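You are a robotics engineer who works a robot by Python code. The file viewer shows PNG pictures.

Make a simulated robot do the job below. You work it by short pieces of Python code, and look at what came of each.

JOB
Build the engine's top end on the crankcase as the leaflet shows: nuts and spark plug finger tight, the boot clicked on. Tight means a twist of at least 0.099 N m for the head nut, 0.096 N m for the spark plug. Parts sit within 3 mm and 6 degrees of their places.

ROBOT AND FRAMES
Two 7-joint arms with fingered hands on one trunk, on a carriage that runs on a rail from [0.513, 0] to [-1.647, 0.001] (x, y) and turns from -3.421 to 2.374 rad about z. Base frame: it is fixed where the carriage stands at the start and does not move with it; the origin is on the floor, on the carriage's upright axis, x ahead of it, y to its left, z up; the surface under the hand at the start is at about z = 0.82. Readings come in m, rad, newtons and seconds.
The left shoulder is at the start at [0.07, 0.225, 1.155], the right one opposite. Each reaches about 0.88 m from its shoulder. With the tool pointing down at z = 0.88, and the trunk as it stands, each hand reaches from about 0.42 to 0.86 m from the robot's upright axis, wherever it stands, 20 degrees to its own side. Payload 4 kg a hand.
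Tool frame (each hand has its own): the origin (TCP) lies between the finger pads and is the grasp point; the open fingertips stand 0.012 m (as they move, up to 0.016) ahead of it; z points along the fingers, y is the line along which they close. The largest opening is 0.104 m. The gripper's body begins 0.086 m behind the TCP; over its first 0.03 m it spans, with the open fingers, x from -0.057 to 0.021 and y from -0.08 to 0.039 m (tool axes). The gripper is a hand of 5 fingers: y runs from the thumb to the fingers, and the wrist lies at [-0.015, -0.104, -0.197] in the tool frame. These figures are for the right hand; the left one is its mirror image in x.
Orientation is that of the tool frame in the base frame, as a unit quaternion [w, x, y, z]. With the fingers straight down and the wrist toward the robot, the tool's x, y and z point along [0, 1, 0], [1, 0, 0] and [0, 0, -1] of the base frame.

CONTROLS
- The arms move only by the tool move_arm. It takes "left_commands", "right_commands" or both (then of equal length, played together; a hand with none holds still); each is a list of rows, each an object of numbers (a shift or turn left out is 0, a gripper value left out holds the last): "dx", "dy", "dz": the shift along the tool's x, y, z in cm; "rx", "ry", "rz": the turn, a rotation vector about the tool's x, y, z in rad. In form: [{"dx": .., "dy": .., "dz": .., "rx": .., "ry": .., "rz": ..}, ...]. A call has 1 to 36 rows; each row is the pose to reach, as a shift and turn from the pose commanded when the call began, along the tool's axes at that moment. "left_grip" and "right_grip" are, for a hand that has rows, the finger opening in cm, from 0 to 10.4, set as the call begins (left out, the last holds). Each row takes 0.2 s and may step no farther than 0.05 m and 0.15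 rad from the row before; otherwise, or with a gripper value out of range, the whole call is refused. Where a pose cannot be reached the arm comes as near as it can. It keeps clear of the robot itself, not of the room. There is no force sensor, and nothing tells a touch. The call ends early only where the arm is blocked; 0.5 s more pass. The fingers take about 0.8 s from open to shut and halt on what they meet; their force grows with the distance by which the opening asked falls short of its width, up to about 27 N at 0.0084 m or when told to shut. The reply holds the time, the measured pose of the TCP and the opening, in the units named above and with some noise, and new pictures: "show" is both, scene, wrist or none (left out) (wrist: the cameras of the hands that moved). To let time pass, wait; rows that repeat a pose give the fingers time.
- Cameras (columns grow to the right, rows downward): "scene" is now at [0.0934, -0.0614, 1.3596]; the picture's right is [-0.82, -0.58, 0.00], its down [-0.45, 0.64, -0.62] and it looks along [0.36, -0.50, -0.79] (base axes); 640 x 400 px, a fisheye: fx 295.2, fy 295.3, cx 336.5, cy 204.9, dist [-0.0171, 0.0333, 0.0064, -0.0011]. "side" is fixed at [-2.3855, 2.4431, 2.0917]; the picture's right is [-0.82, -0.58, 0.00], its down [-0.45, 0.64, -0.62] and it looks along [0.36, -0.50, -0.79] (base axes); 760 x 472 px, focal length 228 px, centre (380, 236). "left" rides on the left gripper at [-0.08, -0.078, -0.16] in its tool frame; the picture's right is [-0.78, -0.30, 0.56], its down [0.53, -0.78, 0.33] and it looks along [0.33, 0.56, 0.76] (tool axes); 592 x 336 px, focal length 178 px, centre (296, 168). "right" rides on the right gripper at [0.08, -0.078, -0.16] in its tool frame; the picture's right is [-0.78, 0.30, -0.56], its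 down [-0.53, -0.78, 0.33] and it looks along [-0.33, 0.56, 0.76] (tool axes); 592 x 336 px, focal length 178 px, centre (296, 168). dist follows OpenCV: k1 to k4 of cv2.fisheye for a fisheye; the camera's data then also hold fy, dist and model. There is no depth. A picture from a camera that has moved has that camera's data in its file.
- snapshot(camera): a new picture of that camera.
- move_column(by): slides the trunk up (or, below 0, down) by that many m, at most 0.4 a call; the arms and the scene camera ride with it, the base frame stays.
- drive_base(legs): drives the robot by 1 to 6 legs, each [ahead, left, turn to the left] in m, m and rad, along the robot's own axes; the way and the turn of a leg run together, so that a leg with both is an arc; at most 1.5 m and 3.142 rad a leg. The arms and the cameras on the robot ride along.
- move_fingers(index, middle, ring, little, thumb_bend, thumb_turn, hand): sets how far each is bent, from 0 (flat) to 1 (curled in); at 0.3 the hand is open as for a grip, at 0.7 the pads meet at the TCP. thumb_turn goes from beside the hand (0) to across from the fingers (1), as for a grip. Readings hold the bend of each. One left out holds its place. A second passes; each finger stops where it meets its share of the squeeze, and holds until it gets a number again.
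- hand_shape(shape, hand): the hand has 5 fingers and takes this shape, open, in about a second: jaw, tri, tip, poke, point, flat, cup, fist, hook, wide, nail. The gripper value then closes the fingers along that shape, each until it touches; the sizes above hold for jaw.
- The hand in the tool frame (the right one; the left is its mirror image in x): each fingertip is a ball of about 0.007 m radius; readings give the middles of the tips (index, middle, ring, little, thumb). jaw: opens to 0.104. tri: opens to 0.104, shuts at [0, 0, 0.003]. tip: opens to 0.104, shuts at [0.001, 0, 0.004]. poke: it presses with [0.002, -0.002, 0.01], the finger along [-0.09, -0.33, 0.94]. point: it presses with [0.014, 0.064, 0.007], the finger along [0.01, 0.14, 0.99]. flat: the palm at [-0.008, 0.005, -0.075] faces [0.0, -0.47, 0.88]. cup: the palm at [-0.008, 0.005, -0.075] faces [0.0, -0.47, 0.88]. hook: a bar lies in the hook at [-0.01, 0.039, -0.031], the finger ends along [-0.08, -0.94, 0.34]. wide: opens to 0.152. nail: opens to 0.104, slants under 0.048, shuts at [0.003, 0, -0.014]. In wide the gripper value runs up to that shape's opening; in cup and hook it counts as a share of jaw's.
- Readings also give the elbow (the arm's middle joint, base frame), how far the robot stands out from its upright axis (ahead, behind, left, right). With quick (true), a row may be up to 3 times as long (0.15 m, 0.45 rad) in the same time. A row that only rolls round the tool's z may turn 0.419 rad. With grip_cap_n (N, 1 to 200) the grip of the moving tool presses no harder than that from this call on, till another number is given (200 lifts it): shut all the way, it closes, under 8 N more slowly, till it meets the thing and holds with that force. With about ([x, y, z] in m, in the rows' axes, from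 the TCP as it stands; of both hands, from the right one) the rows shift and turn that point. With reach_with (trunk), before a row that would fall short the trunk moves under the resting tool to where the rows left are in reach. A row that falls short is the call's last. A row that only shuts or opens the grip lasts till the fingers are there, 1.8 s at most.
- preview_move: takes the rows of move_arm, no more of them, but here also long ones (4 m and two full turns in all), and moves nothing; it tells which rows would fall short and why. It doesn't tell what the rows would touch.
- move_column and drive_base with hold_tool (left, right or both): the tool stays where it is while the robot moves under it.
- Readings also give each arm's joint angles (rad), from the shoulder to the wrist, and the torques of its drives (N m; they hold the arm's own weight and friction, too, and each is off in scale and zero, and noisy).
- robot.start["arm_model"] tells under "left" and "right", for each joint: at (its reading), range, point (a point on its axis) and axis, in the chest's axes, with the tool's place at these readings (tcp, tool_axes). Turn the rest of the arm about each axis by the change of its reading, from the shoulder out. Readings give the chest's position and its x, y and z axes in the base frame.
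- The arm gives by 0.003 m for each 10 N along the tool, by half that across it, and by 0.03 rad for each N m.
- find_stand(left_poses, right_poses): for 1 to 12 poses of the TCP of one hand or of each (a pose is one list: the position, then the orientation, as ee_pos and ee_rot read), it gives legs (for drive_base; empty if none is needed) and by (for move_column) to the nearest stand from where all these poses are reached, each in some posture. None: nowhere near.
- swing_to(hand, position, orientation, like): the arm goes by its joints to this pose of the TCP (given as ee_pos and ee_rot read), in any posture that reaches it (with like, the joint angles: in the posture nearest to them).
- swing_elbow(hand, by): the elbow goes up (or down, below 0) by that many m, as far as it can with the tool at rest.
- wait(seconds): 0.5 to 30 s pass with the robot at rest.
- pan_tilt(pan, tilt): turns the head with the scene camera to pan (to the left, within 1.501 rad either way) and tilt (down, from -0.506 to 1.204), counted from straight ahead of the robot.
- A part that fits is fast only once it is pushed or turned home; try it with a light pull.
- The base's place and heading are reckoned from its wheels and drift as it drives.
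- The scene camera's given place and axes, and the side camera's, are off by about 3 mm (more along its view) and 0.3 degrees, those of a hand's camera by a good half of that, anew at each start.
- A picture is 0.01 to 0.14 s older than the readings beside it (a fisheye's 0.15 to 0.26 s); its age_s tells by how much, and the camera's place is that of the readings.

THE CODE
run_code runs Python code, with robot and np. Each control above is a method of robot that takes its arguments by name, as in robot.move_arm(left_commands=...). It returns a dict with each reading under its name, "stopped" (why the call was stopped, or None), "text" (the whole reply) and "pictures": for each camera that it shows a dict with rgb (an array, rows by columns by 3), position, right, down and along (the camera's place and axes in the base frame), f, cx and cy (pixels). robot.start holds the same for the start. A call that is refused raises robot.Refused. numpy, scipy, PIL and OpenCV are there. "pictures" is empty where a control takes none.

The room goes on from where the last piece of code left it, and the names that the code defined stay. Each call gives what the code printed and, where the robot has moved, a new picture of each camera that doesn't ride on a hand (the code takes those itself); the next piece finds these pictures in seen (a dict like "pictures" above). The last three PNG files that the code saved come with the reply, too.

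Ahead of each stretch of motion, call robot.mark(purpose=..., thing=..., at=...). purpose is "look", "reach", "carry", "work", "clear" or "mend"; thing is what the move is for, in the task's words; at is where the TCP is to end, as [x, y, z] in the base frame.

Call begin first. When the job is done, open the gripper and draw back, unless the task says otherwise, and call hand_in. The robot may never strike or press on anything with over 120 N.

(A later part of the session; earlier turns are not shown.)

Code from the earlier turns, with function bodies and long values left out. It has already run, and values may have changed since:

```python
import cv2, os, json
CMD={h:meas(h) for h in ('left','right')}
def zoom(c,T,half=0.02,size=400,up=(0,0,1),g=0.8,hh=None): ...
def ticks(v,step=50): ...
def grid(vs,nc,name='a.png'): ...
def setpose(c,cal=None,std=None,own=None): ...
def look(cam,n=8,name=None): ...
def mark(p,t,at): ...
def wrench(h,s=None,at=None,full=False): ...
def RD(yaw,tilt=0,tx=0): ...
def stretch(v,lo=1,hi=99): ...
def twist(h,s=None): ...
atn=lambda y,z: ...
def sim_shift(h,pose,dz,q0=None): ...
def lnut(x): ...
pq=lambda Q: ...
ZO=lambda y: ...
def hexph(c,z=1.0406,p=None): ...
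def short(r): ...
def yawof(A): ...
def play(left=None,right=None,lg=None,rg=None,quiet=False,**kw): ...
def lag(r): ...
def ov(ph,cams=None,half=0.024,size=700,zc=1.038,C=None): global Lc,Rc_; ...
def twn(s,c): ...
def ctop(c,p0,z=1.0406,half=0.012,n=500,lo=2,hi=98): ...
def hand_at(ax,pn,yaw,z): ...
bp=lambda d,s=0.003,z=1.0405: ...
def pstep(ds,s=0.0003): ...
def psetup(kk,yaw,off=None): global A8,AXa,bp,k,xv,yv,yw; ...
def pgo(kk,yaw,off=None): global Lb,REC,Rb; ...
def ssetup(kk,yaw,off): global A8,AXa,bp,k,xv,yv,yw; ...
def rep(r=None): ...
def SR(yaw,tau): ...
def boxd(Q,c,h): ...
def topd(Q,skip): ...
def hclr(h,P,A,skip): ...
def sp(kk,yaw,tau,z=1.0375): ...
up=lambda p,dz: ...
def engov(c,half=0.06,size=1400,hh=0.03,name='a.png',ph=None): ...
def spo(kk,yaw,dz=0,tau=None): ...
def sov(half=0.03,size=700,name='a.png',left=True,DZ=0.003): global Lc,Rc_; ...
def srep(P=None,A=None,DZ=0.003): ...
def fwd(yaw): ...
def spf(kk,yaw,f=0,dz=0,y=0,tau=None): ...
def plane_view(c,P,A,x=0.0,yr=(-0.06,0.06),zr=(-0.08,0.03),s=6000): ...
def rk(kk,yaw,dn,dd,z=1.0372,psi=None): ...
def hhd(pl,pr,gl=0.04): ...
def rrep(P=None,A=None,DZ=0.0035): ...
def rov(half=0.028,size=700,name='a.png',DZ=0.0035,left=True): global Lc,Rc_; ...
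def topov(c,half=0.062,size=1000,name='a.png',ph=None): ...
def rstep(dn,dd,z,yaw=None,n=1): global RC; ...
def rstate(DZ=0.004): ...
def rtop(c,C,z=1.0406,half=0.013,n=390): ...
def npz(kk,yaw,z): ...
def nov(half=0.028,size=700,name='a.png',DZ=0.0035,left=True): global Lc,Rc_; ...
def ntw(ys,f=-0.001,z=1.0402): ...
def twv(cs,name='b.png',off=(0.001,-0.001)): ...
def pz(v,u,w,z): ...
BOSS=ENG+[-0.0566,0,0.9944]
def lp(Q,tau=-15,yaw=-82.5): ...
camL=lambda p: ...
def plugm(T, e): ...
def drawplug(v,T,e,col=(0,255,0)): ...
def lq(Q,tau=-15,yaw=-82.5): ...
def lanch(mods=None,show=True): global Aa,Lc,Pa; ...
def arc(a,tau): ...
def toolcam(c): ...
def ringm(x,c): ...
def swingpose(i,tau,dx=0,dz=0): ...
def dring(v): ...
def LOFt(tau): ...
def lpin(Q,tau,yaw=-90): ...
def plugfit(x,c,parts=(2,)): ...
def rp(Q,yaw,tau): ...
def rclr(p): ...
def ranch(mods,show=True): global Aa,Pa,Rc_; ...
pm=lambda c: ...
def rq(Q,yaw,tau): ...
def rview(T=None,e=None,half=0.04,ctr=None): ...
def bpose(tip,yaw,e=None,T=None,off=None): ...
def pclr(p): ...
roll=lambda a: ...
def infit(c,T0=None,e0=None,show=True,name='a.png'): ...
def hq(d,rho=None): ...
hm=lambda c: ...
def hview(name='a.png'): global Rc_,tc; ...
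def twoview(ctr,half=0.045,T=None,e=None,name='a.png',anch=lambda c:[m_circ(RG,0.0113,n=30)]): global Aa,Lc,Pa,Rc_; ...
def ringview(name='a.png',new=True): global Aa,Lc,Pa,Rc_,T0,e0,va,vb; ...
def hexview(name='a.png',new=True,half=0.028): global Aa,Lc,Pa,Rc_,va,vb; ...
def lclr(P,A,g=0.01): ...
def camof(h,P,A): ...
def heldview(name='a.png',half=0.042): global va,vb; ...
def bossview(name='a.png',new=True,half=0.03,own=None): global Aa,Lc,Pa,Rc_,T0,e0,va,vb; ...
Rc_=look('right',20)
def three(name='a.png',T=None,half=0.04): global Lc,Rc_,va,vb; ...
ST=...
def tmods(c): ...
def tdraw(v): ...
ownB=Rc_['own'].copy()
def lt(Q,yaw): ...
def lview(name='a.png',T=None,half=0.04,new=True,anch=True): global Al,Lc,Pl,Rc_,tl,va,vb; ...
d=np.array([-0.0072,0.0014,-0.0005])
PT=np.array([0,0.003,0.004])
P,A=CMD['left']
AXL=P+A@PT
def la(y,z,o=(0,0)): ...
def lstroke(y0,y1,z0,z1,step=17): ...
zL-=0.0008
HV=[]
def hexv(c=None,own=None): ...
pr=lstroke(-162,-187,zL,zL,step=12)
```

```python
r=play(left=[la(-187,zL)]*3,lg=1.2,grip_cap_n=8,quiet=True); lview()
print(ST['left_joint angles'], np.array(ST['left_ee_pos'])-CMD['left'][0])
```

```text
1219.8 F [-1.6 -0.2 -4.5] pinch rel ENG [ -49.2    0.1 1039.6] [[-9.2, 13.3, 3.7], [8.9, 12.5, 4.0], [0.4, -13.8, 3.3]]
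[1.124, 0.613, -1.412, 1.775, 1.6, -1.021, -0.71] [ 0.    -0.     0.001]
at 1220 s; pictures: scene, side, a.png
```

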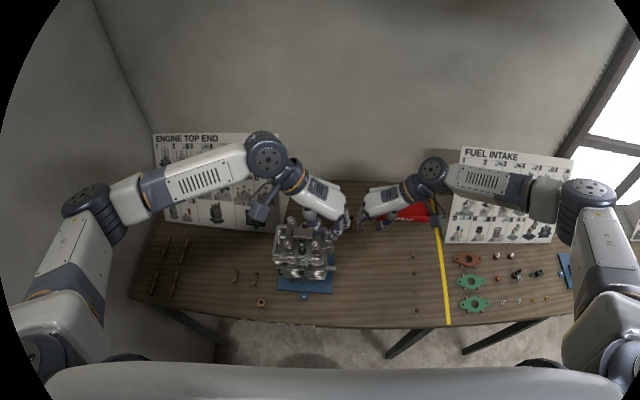

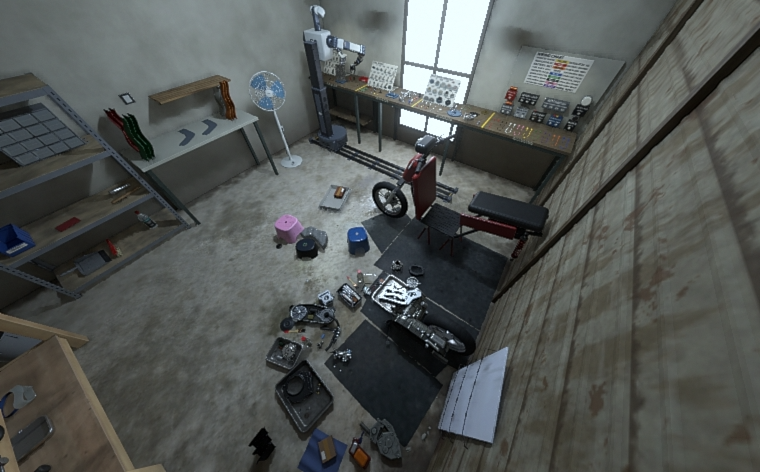

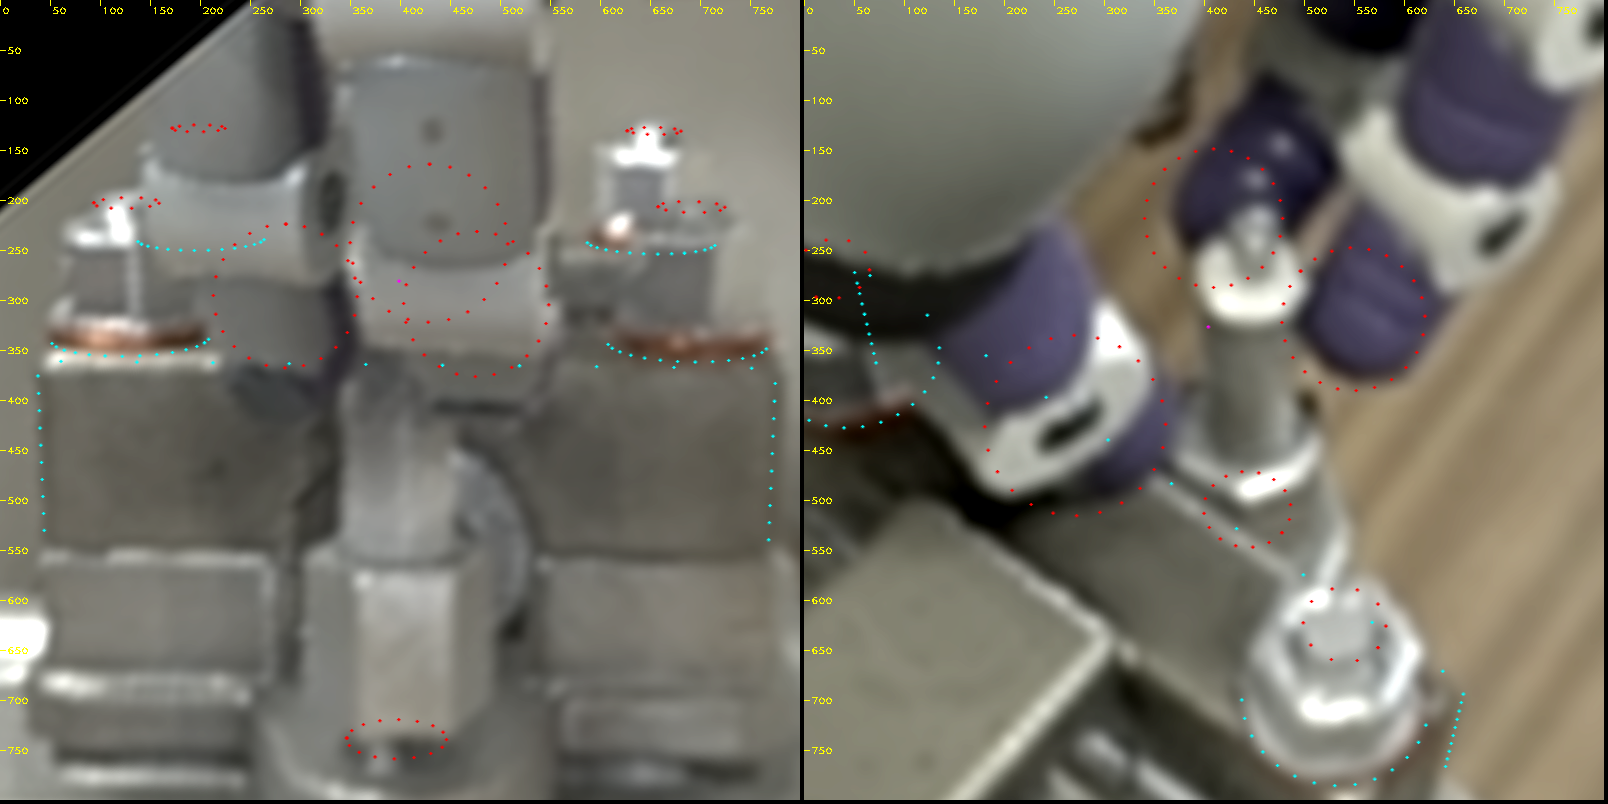

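```python
PT=np.array([-0.0018,0.0016,0.004]); AXL=np.array([0.30265,-0.4486,0])
def circum(r=None):
    t=np.array((r or ST)['left_fingertips'])[[0,1,4],:2]*1000; M=2*(t[1:]-t[0]); b=(t[1:]**2).sum(1)-(t[0]**2).sum(); c_=np.linalg.solve(M,b); return c_.round(1),round(float(np.linalg.norm(t[0]-c_)),1),t.round(1).tolist()
r=play(left=[la(-187,zL+0.0008),la(-187,zL+0.0003)],quiet=True); print(wrench('left').round(1))
r=play(left=[la(-187,zL)]*3,lg=0,grip_cap_n=7,quiet=True); lview(); print(circum())
```

```text
[-1.2 -0.1 -3.9]
1221.7 F [-2.5 -0.1 -0.8] pinch rel ENG [ -52.5    2.4 1036.7] [[-8.8, 6.4, 3.7], [8.8, 5.9, 3.9], [0.2, -9.5, 3.5]]
(array([-0.2,  0.8]), 10.3, [[-8.8, 6.4], [8.8, 5.9], [0.2, -9.5]])
at 1222 s; pictures: scene, side, a.png
```

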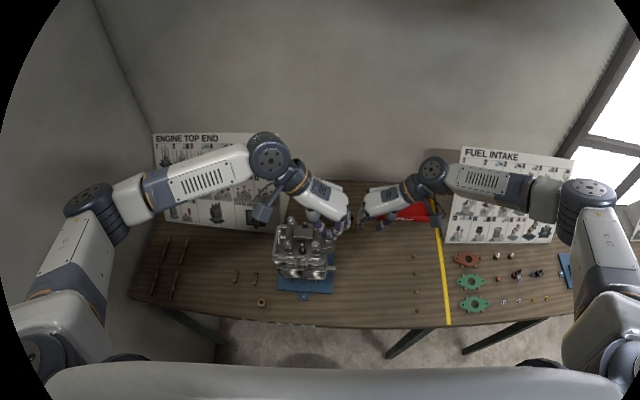

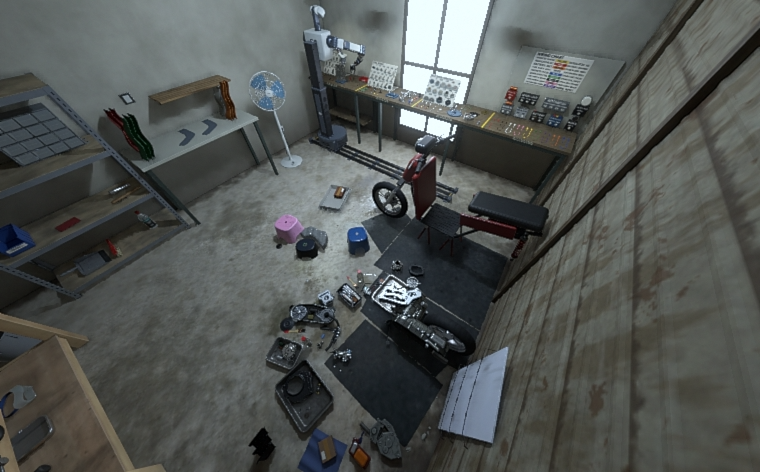

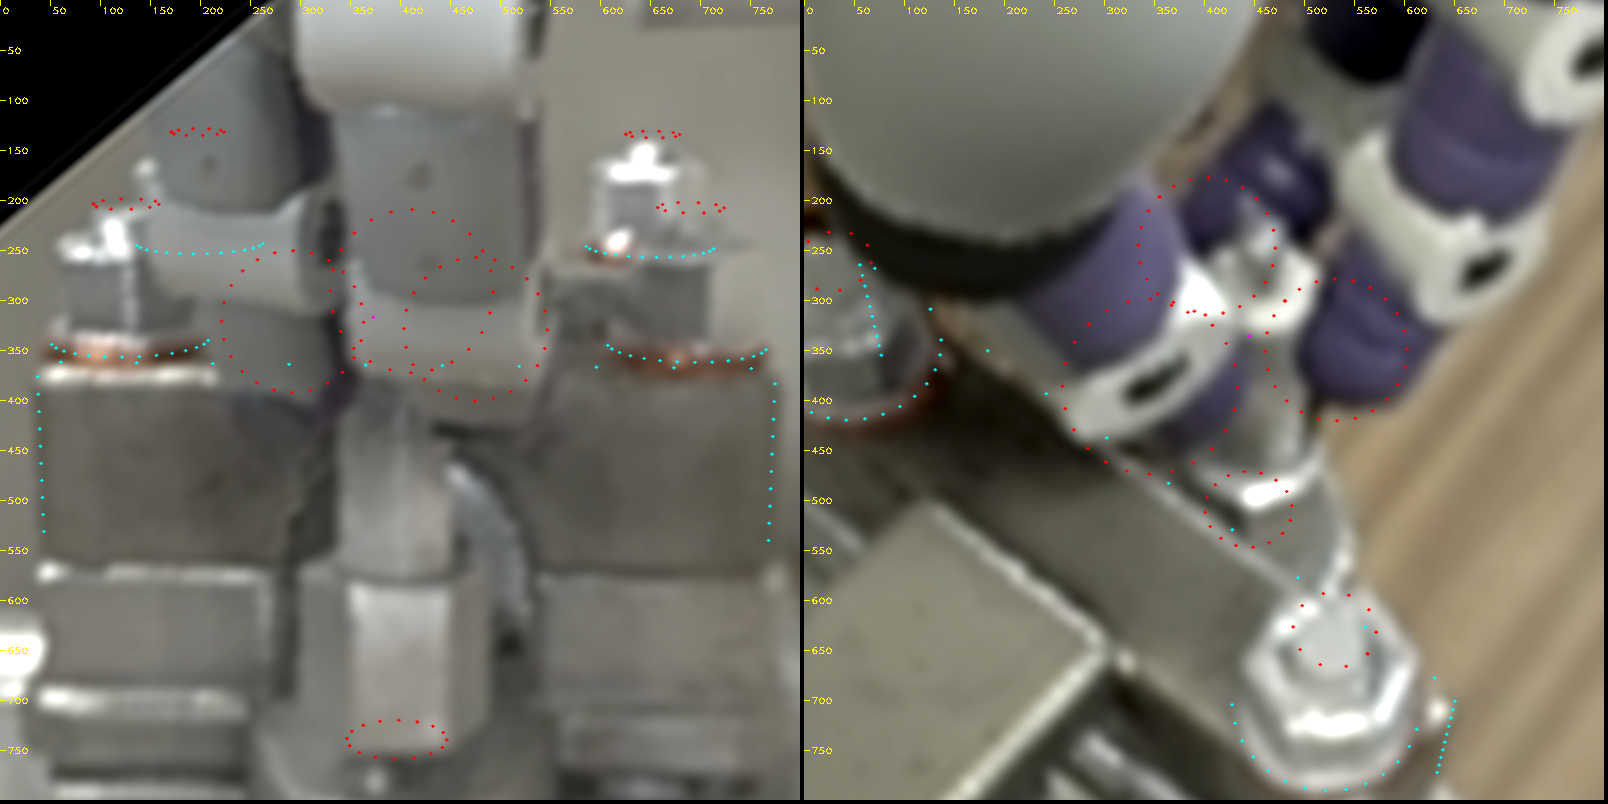

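```python
HV.append(hexv())
pr=lstroke(-187,-212,zL,zL,step=12); r=play(left=pr,quiet=True)
Rc_=look('right',14); Rc_['own']=ownB.copy(); setpose(Rc_); HV.append(hexv()); grid(HV[-2:],2,'b.png'); print(circum(),wrench('left').round(1),twist('left',r).round(3))
```

```text
(array([-0.1,  0.8]), 10.3, [[-8.8, 6.4], [8.7, 6.2], [0.2, -9.5]]) [-3.7 -0.1 -0.3] [ 1.935  3.118  0.286 -0.038]
at 1223 s; pictures: scene, side, b.png
```

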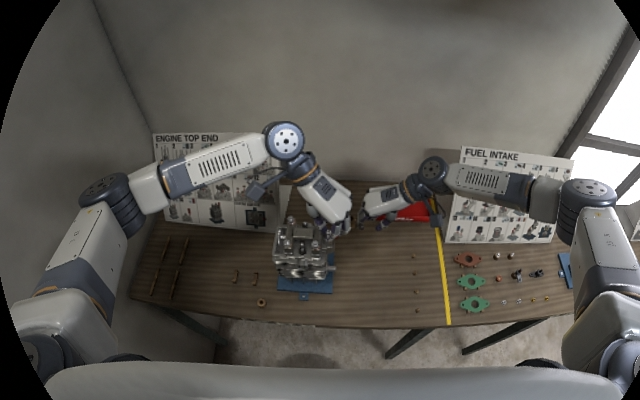

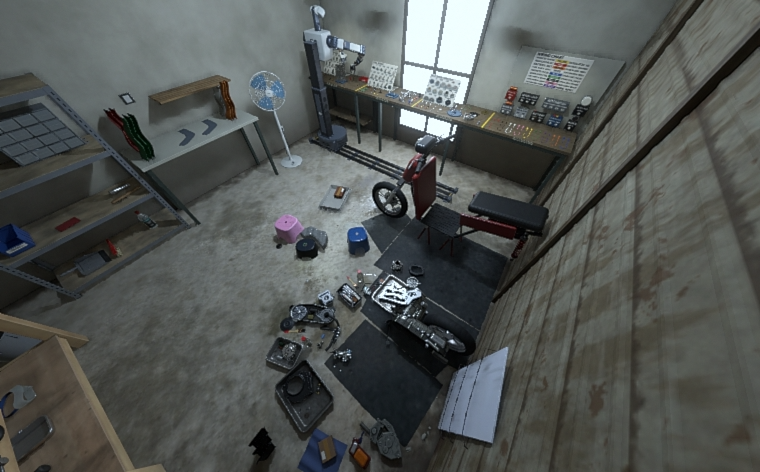

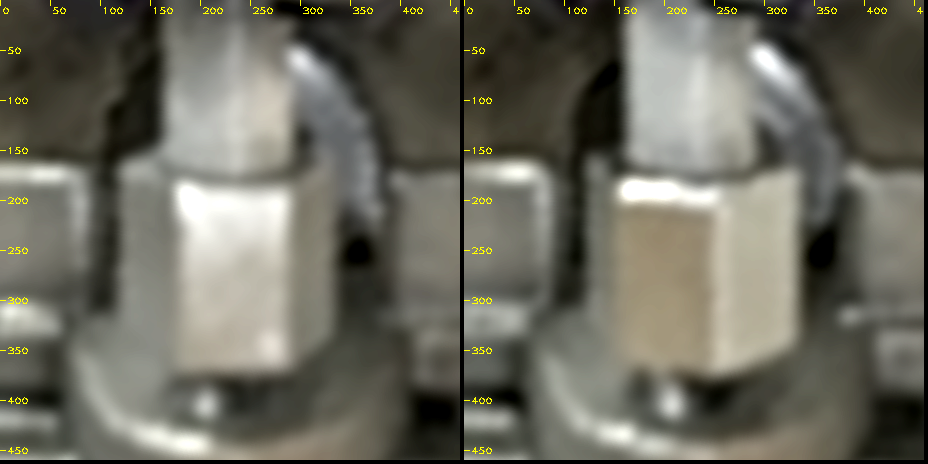

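```python
AXL[0]+=0.0006
pr=lstroke(-212,-290,zL,zL-0.0003,step=15); r=play(left=pr,quiet=True); zL-=0.0003
lview(); HV.append(hexv()); grid(HV[-2:],2,'b.png'); print(circum(),twist('left',r).round(3),r['left_joint angles'],r['stopped'])
```

```text
1224.7 F [-2.4  3.8  1.3] pinch rel ENG [ -56.    -3.3 1039.3] [[-8.8, 6.4, 3.7], [7.7, 5.8, 3.1], [0.2, -9.5, 3.5]]
(array([-0.8,  0.5]), 10.0, [[-8.8, 6.4], [7.7, 5.8], [0.2, -9.5]]) [ 3.615  2.899 -1.328 -0.072] [1.354, 0.108, -1.674, 1.253, 1.862, -1.843, -2.335] None
at 1225 s; pictures: scene, side, a.png, b.png
```

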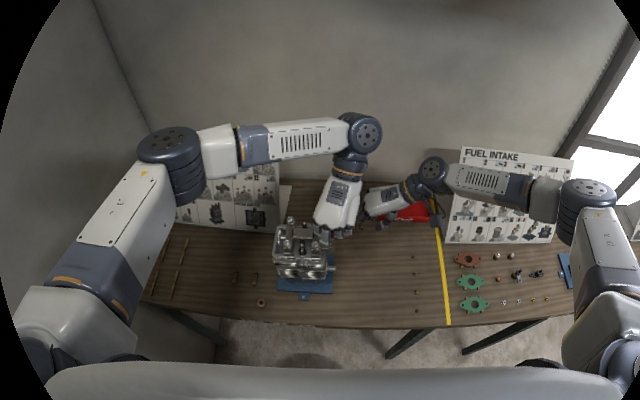

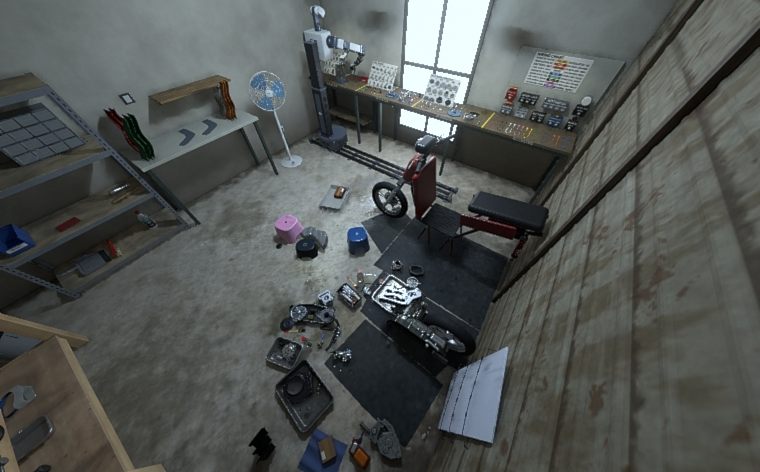

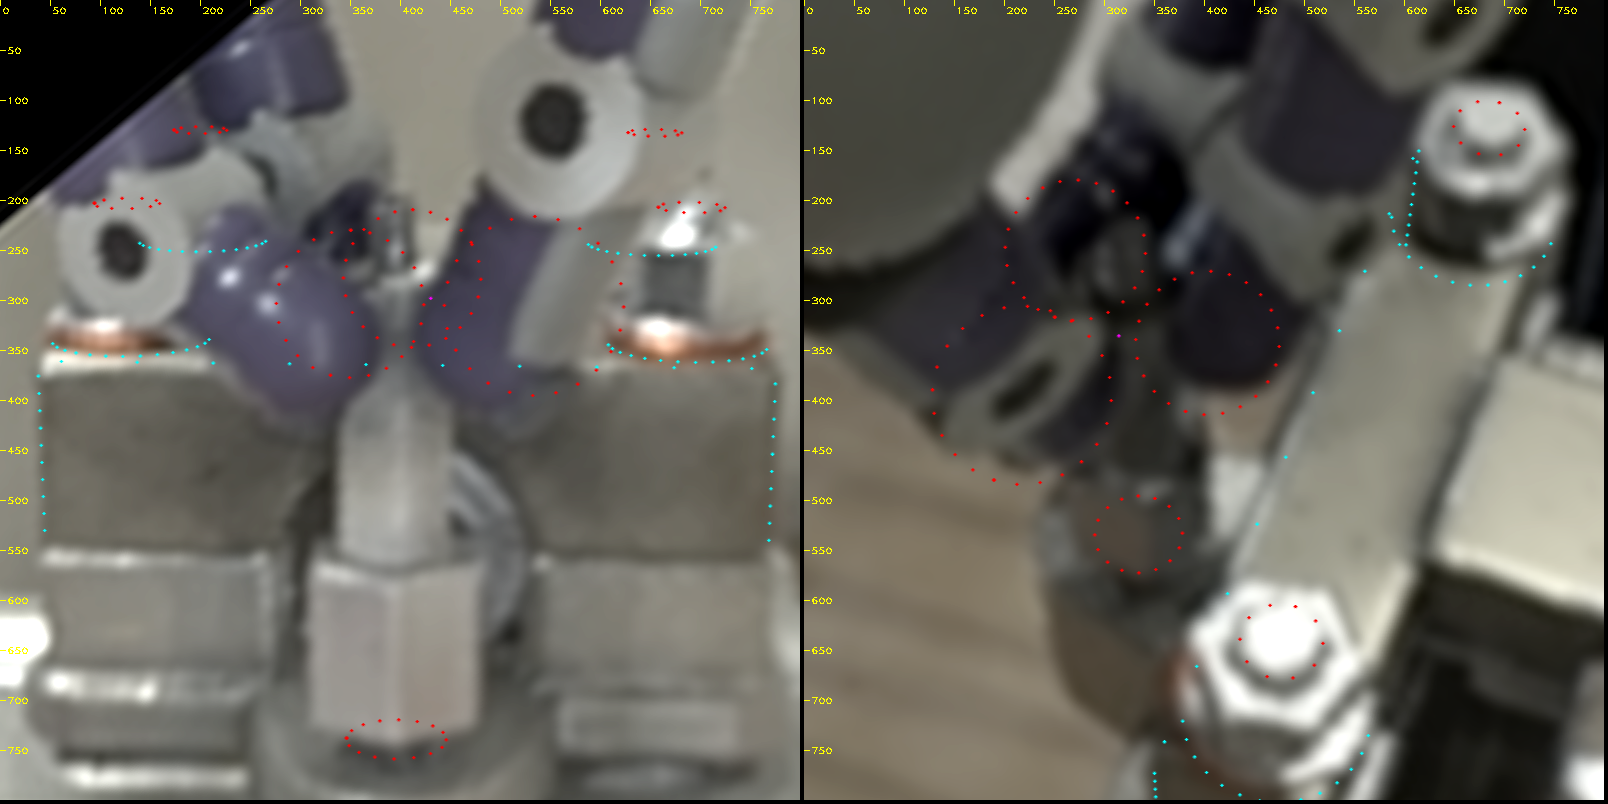

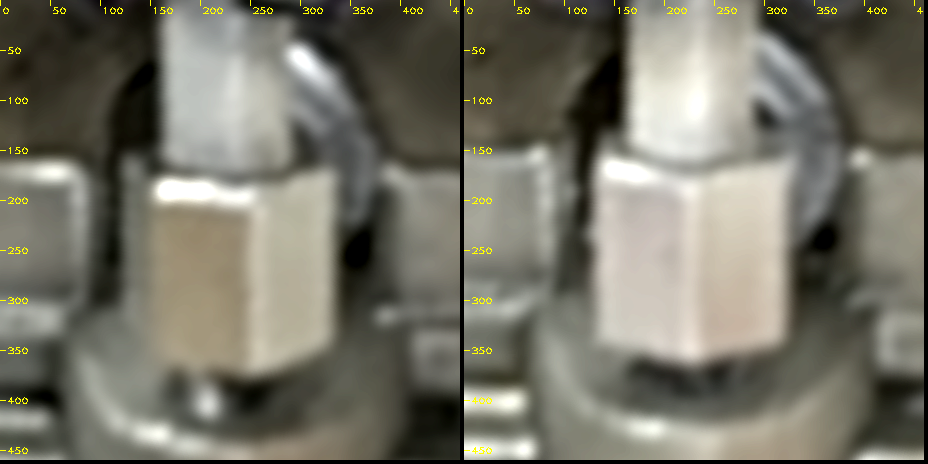

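```python
ZS=1.0435
def lback(y0,y1,z,g=1.7,step=23.5):
    n=int(np.ceil((abs(y1-y0)-16)/step))
    pr=[la(y0,z+0.002)]+[la(y,ZS) for y in np.linspace(y0+8,y1-8,n+1)]+[la(y1,ZS-0.002),la(y1,z)]
    r=play(left=pr,lg=g,quiet=True); print(r['t'],'back',r['stopped'],'F',wrench('left').round(1),np.round(r['left_joint angles'],2)); return r
def lcw(y0,y1,z0,z1,cap=7,pre=3,step=18):
    pr=[la(y0,z0)]*pre+lstroke(y0,y1,z0,z1,step)
    r=play(left=pr,lg=0,grip_cap_n=cap,quiet=True); print(r['t'],'cw',r['stopped'],circum(),'F',wrench('left').round(1),twist('left',r)[3].round(3)); return r
def hshot():
    global Rc_
    Rc_=look('right',14); Rc_['own']=ownB.copy(); setpose(Rc_); HV.append(hexv())
AXL[:2]+=[0.0003,-0.0004]
r=lback(-290,-76,zL); lview(); HV.append(hexv()); grid(HV[-2:],2,'b.png')
```

```text
1228.0 back None F [ 1.2  0.  -1.8] [ 0.98  0.37 -1.45  2.06  0.38 -1.85  1.68]
1228.0 F [ 1.2  0.  -1.8] pinch rel ENG [ -58.1    3.4 1037.7] [[-8.9, 16.5, 3.9], [8.5, 15.3, 3.0], [0.1, -17.0, 3.3]]
at 1228 s; pictures: scene, side, a.png, b.png
```

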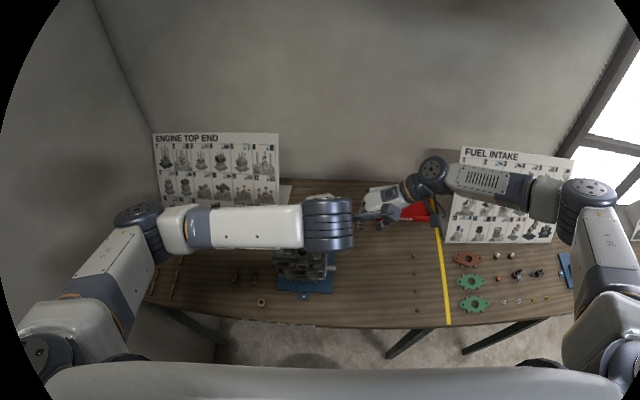

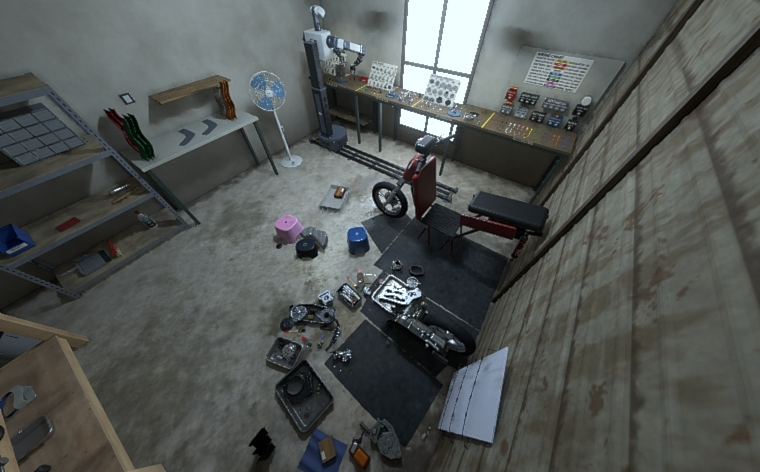

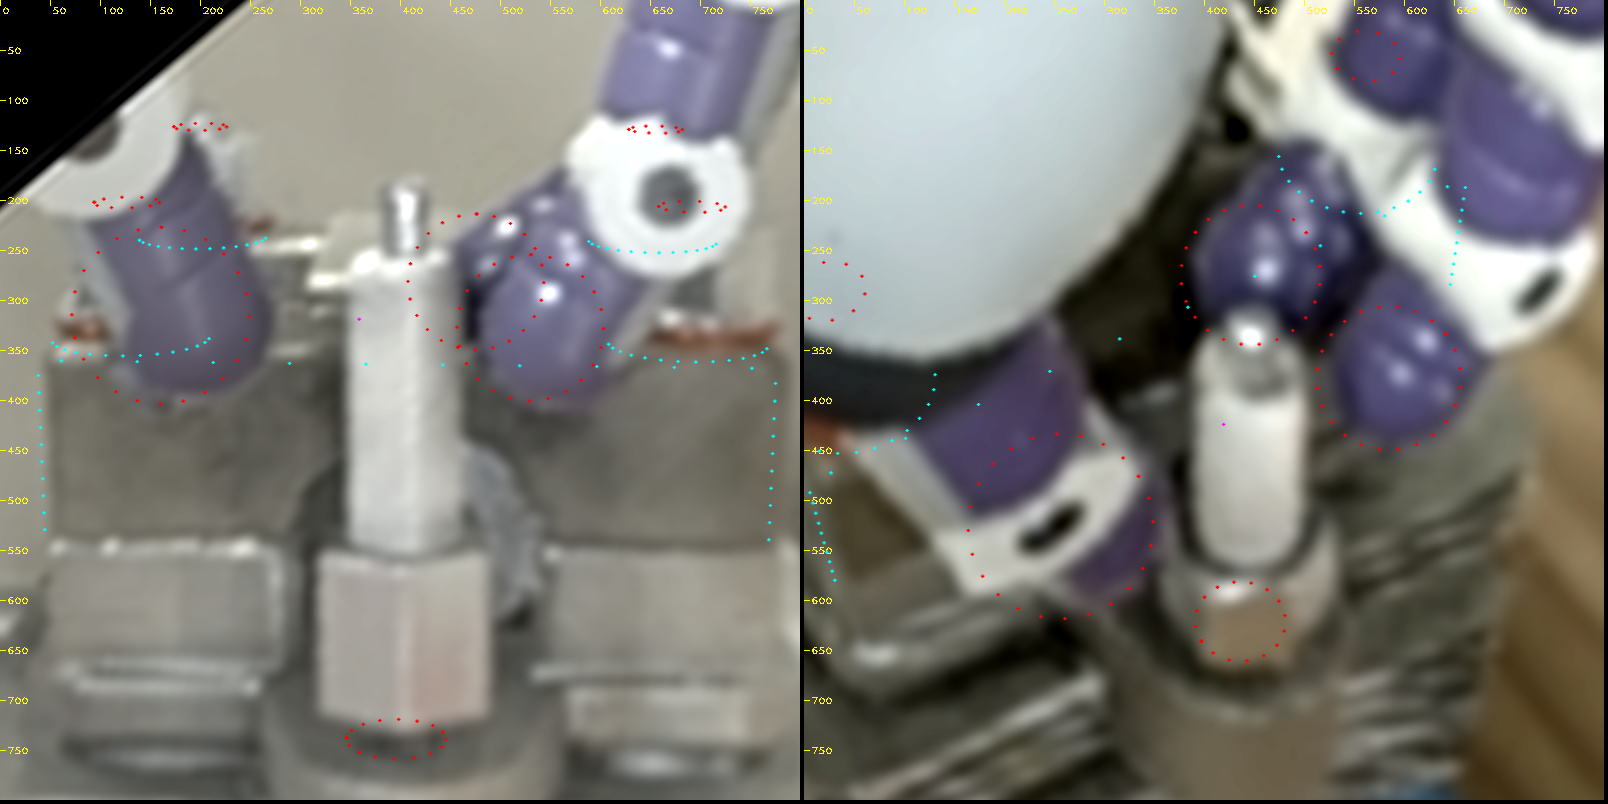

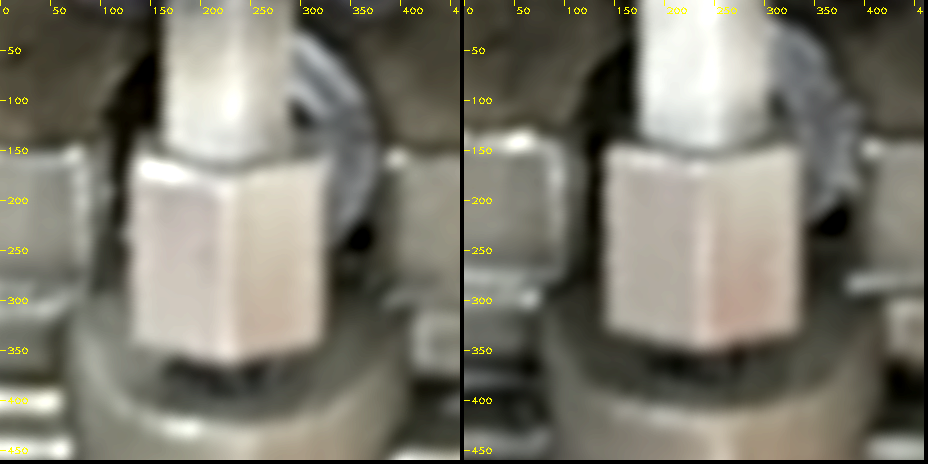

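```python
AXL[1]-=0.001
mark('work','spark plug',la(-290,zL)[0])
r=lcw(-76,-286,zL,zL-0.0006); zL-=0.0006; hshot(); grid(HV[-2:],2,'b.png')
```

```text
1231.8 cw None (array([-0.6,  2. ]), 9.7, [[-9.3, 6.3], [9.1, 2.2], [-0.7, -7.7]]) F [ 1.   2.3 -1. ] -0.035
at 1232 s; pictures: scene, side, b.png
```

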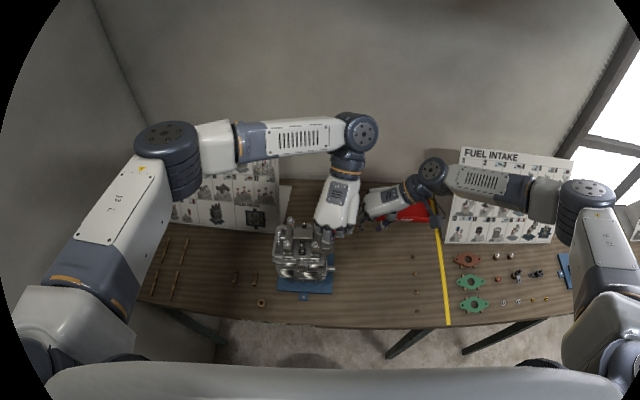

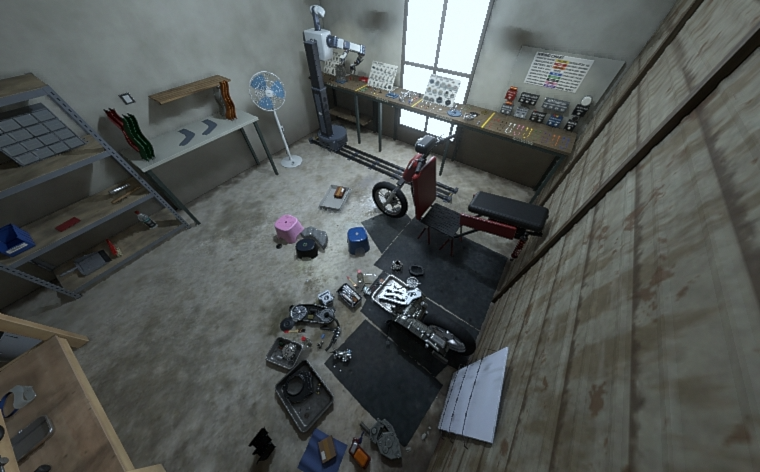

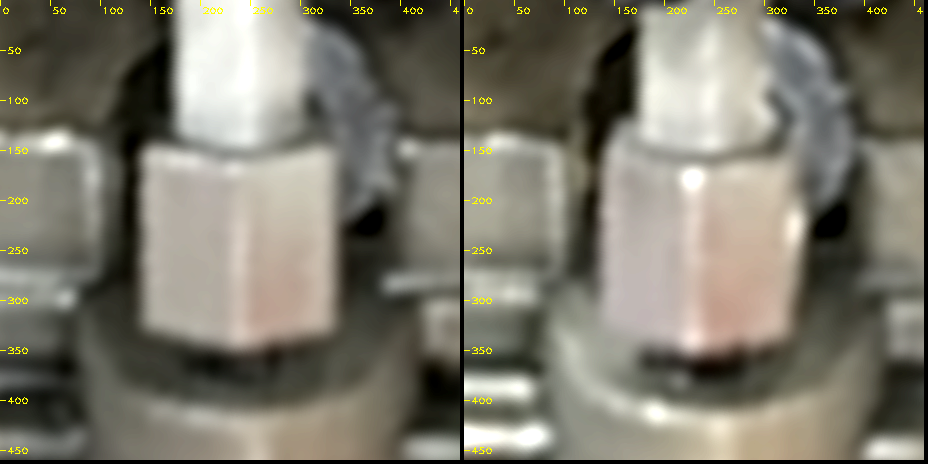

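```python
for i in range(2):
    r=lback(-286,-76,zL)
    if r['stopped']: break
    r=lcw(-76,-286,zL,zL-0.0004); zL-=0.0004; hshot()
    if r['stopped']: break
grid(HV[-3:],3,'b.png')
```

```text
1235.0 back None F [ 1.1 -0.1 -2.5] [ 1.09  0.37 -1.56  2.06  0.46 -1.8   1.78]
1239.8 cw None (array([-1.1,  2.6]), 10.3, [[-9.0, 9.2], [9.0, 4.4], [-0.3, -7.7]]) F [0.4 0.3 2. ] -0.067
1243.2 back None F [ 0.1  0.2 -0.4] [ 1.22  0.36 -1.69  2.06  0.56 -1.74  1.9 ]
1248.0 cw None (array([0.6, 2.6]), 10.3, [[-8.6, 7.3], [10.5, 5.6], [-0.2, -7.7]]) F [-2.2  2.2 -1.4] -0.051
at 1248 s; pictures: scene, side, b.png
```

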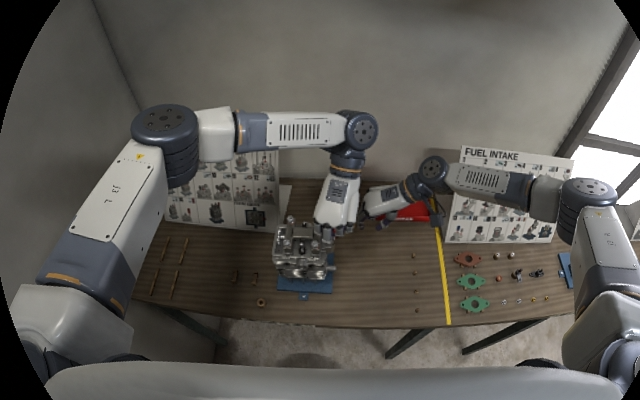

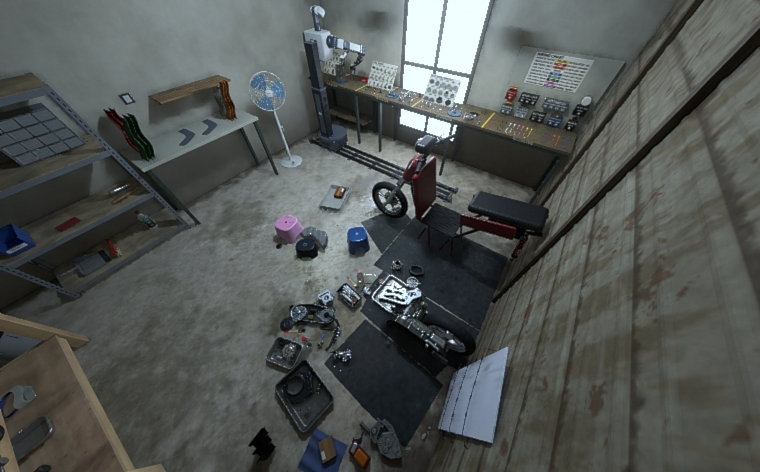

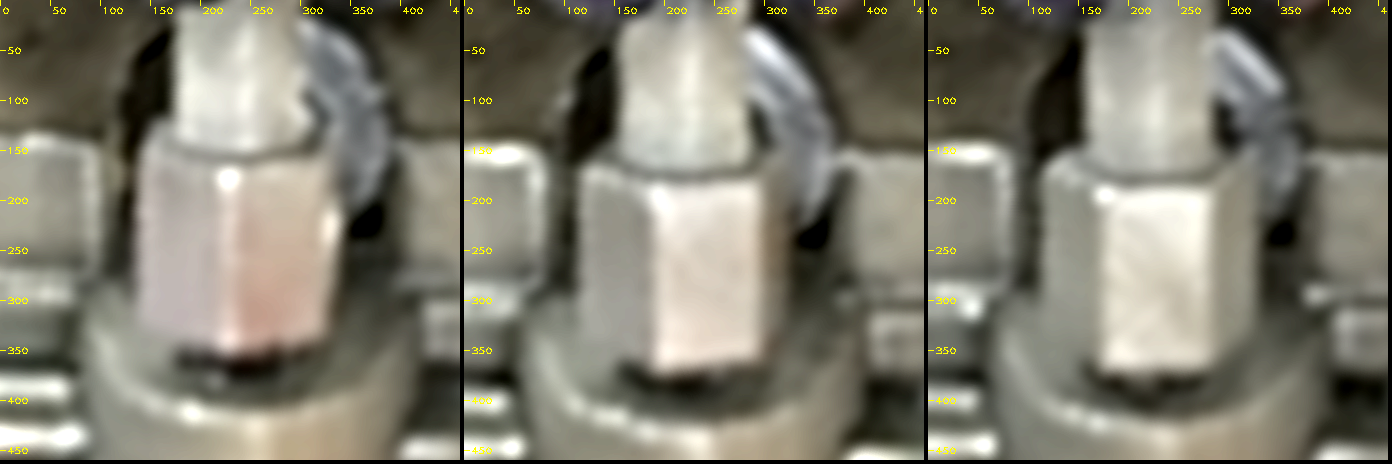

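```python
HC_=[]
def hshot():
    global Rc_
    Rc_=look('right',14); Rc_['own']=ownB.copy(); setpose(Rc_); HC_.append(Rc_)
def hreg(c,half=0.02,size=460):
    """zoom on the hex, shifted so that the engine behind it matches the reference picture"""
    T=BOSS+[0,0,0.012]; g=lambda c_:cv2.cvtColor(zoom(c_,T+[0,0,-0.012],0.045,450)['rgb'],cv2.COLOR_RGB2GRAY).astype(np.float32)
    a,b=g(HREF),g(c); m=np.ones((450,450),np.uint8); m[:260,165:285]=0; m[:90]=0
    W=np.eye(2,3,dtype=np.float32); _,W=cv2.findTransformECC(a,b,W,cv2.MOTION_TRANSLATION,(3,100,1e-5),m,5)
    v0=zoom(c,T,half,size); sh=W[:,2]*0.09/450
    v=stretch(zoom(c,T+v0['right']*sh[0]+v0['down']*sh[1],half,size),0.5,99.5); ticks(v,50); return v
HREF=Rc_; HC_.append(Rc_); zL=1.036
for i in range(3):
    r=lback(-286,-76,zL)
    if r['stopped']: break
    r=lcw(-76,-286,zL,zL); hshot()
    if r['stopped']: break
grid([hreg(c) for c in HC_[-4:]],4,'b.png')
```

```text
1251.6 back None F [ 0.6 -0.4 -1.9] [ 1.28  0.36 -1.75  2.06  0.6  -1.7   1.95]
1256.2 cw None (array([-1.5,  2.2]), 10.4, [[-10.5, 7.4], [8.7, 4.3], [-2.6, -8.1]]) F [-0.3  2.  -0.6] -0.057
1259.9 back None F [ 1.5  0.  -1.9] [ 1.28  0.35 -1.75  2.06  0.6  -1.71  1.96]
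1264.5 cw None (array([-1.1,  1.9]), 10.2, [[-10.0, 7.0], [9.1, 2.4], [-1.4, -8.3]]) F [-0.2  2.  -0.4] -0.049
1268.2 back None F [ 0.9 -0.8 -4.3] [ 1.27  0.36 -1.74  2.06  0.59 -1.71  1.95]
1272.8 cw None (array([-1.1,  1.5]), 10.1, [[-9.1, 7.7], [9.0, 2.2], [-1.3, -8.6]]) F [-0.3  0.6  0. ] 0.029
at 1273 s; pictures: scene, side, b.png
```

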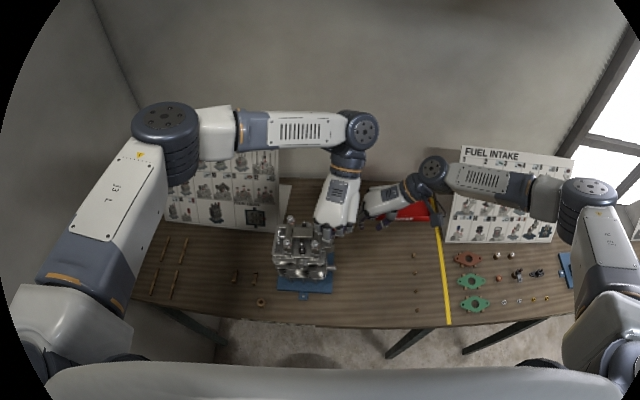

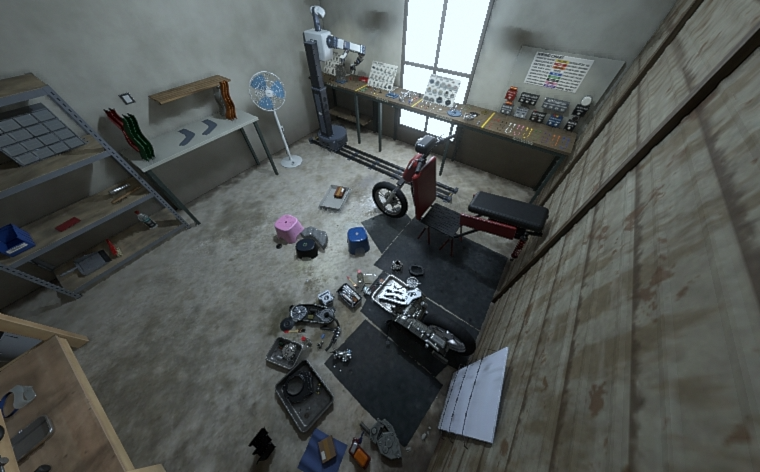

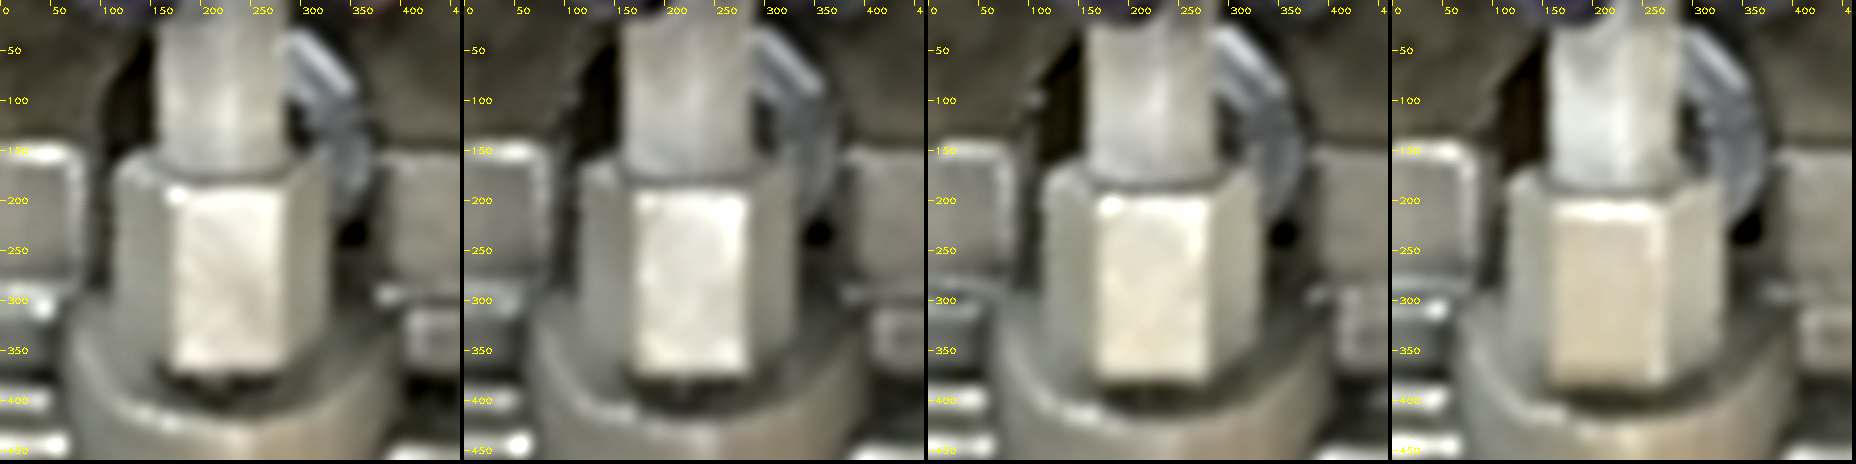

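```python
def lback(y0,y1,z,g=1.7,step=23.5):
    n=int(np.ceil((abs(y1-y0)-16)/step))
    pr=[la(y0,z+0.002)]+[la(y,ZS-0.001) for y in np.linspace(y0+8,y1-8,n+1)]+[la(y1,z+0.0025)]
    r=play(left=pr,lg=g,quiet=True); print(r['t'],'back',r['stopped'],'F',wrench('left').round(1)); return r
def lcw(y0,y1,z0,z1,cap=7,pre=3,step=18):
    pr=[la(y0,z0+0.001)]+[la(y0,z0)]*(pre-1)+lstroke(y0,y1,z0,z1,step)
    r=play(left=pr,lg=0,grip_cap_n=cap,quiet=True); print(r['t'],'cw',r['stopped'],circum(),'F',wrench('left').round(1),twist('left',r)[3].round(3)); return r
for i in range(3):
    r=lback(-286,-76,zL)
    if r['stopped']: break
    r=lcw(-76,-286,zL,zL); hshot()
    if r['stopped']: break
grid([hreg(c) for c in HC_[-4:]],4,'b.png')
```

```text
1276.3 back None F [ 0.4  0.3 -0.8]
1280.2 cw None (array([-1. ,  1.1]), 10.1, [[-9.2, 7.0], [8.7, 3.7], [0.1, -8.9]]) F [-2.4 -0.2  1.7] 0.028
1283.6 back None F [-0.3 -0.7 -1.6]
1287.6 cw None (array([-1. ,  2.5]), 10.7, [[-10.4, 7.5], [9.7, 3.0], [-0.4, -8.1]]) F [-2.5  1.7  0.7] -0.013
1291.0 back None F [0.4 0.5 0.1]
1295.0 cw None (array([-1.6,  2.5]), 10.5, [[-9.2, 9.8], [8.9, 3.0], [-1.7, -8.0]]) F [-0.4  3.8  0.8] -0.024
at 1295 s; pictures: scene, side, b.png
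```

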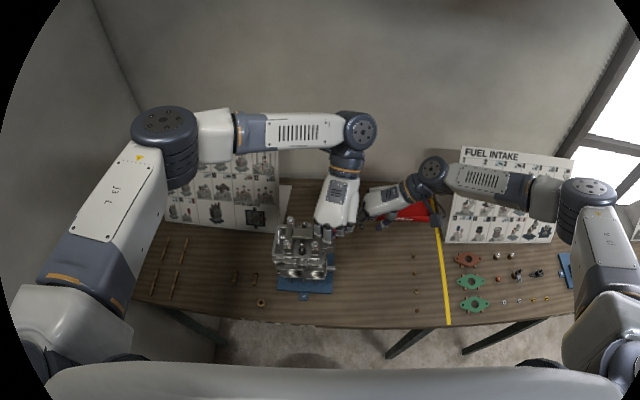

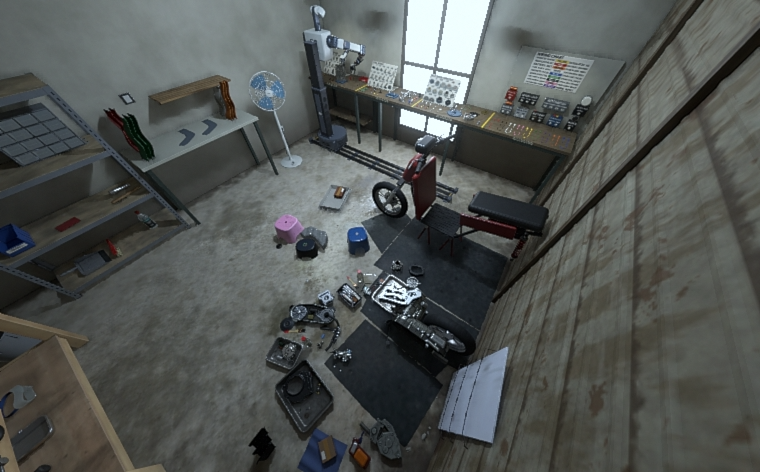

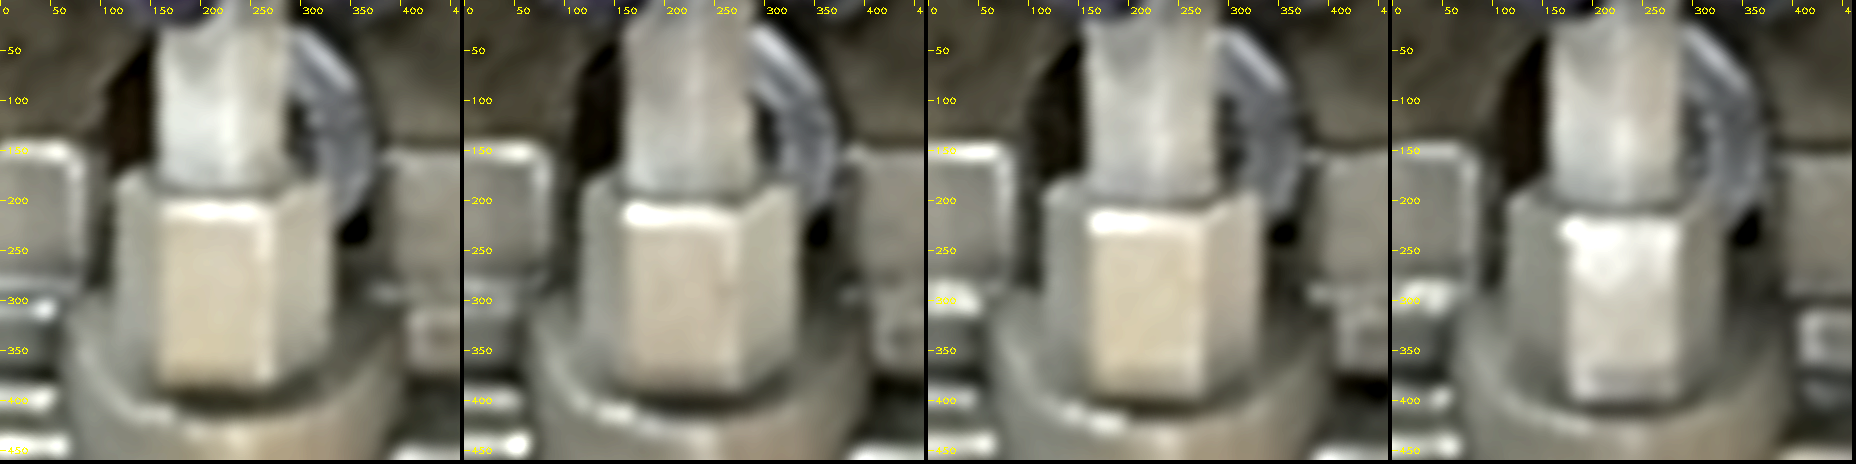

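```python
r=lback(-286,-76,zL)
if not r['stopped']: r=lcw(-76,-286,zL,zL); hshot()
grid([hreg(c) for c in HC_[-3:]],3,'b.png')
```

```text
1298.7 back None F [ 1.1 -0.  -3.6]
1302.6 cw None (array([7.6, 9.9]), 17.0, [[-8.6, 4.9], [10.4, -6.8], [-5.7, -0.6]]) F [-4.6  4.3 -1. ] -0.087
at 1303 s; pictures: scene, side, b.png
```

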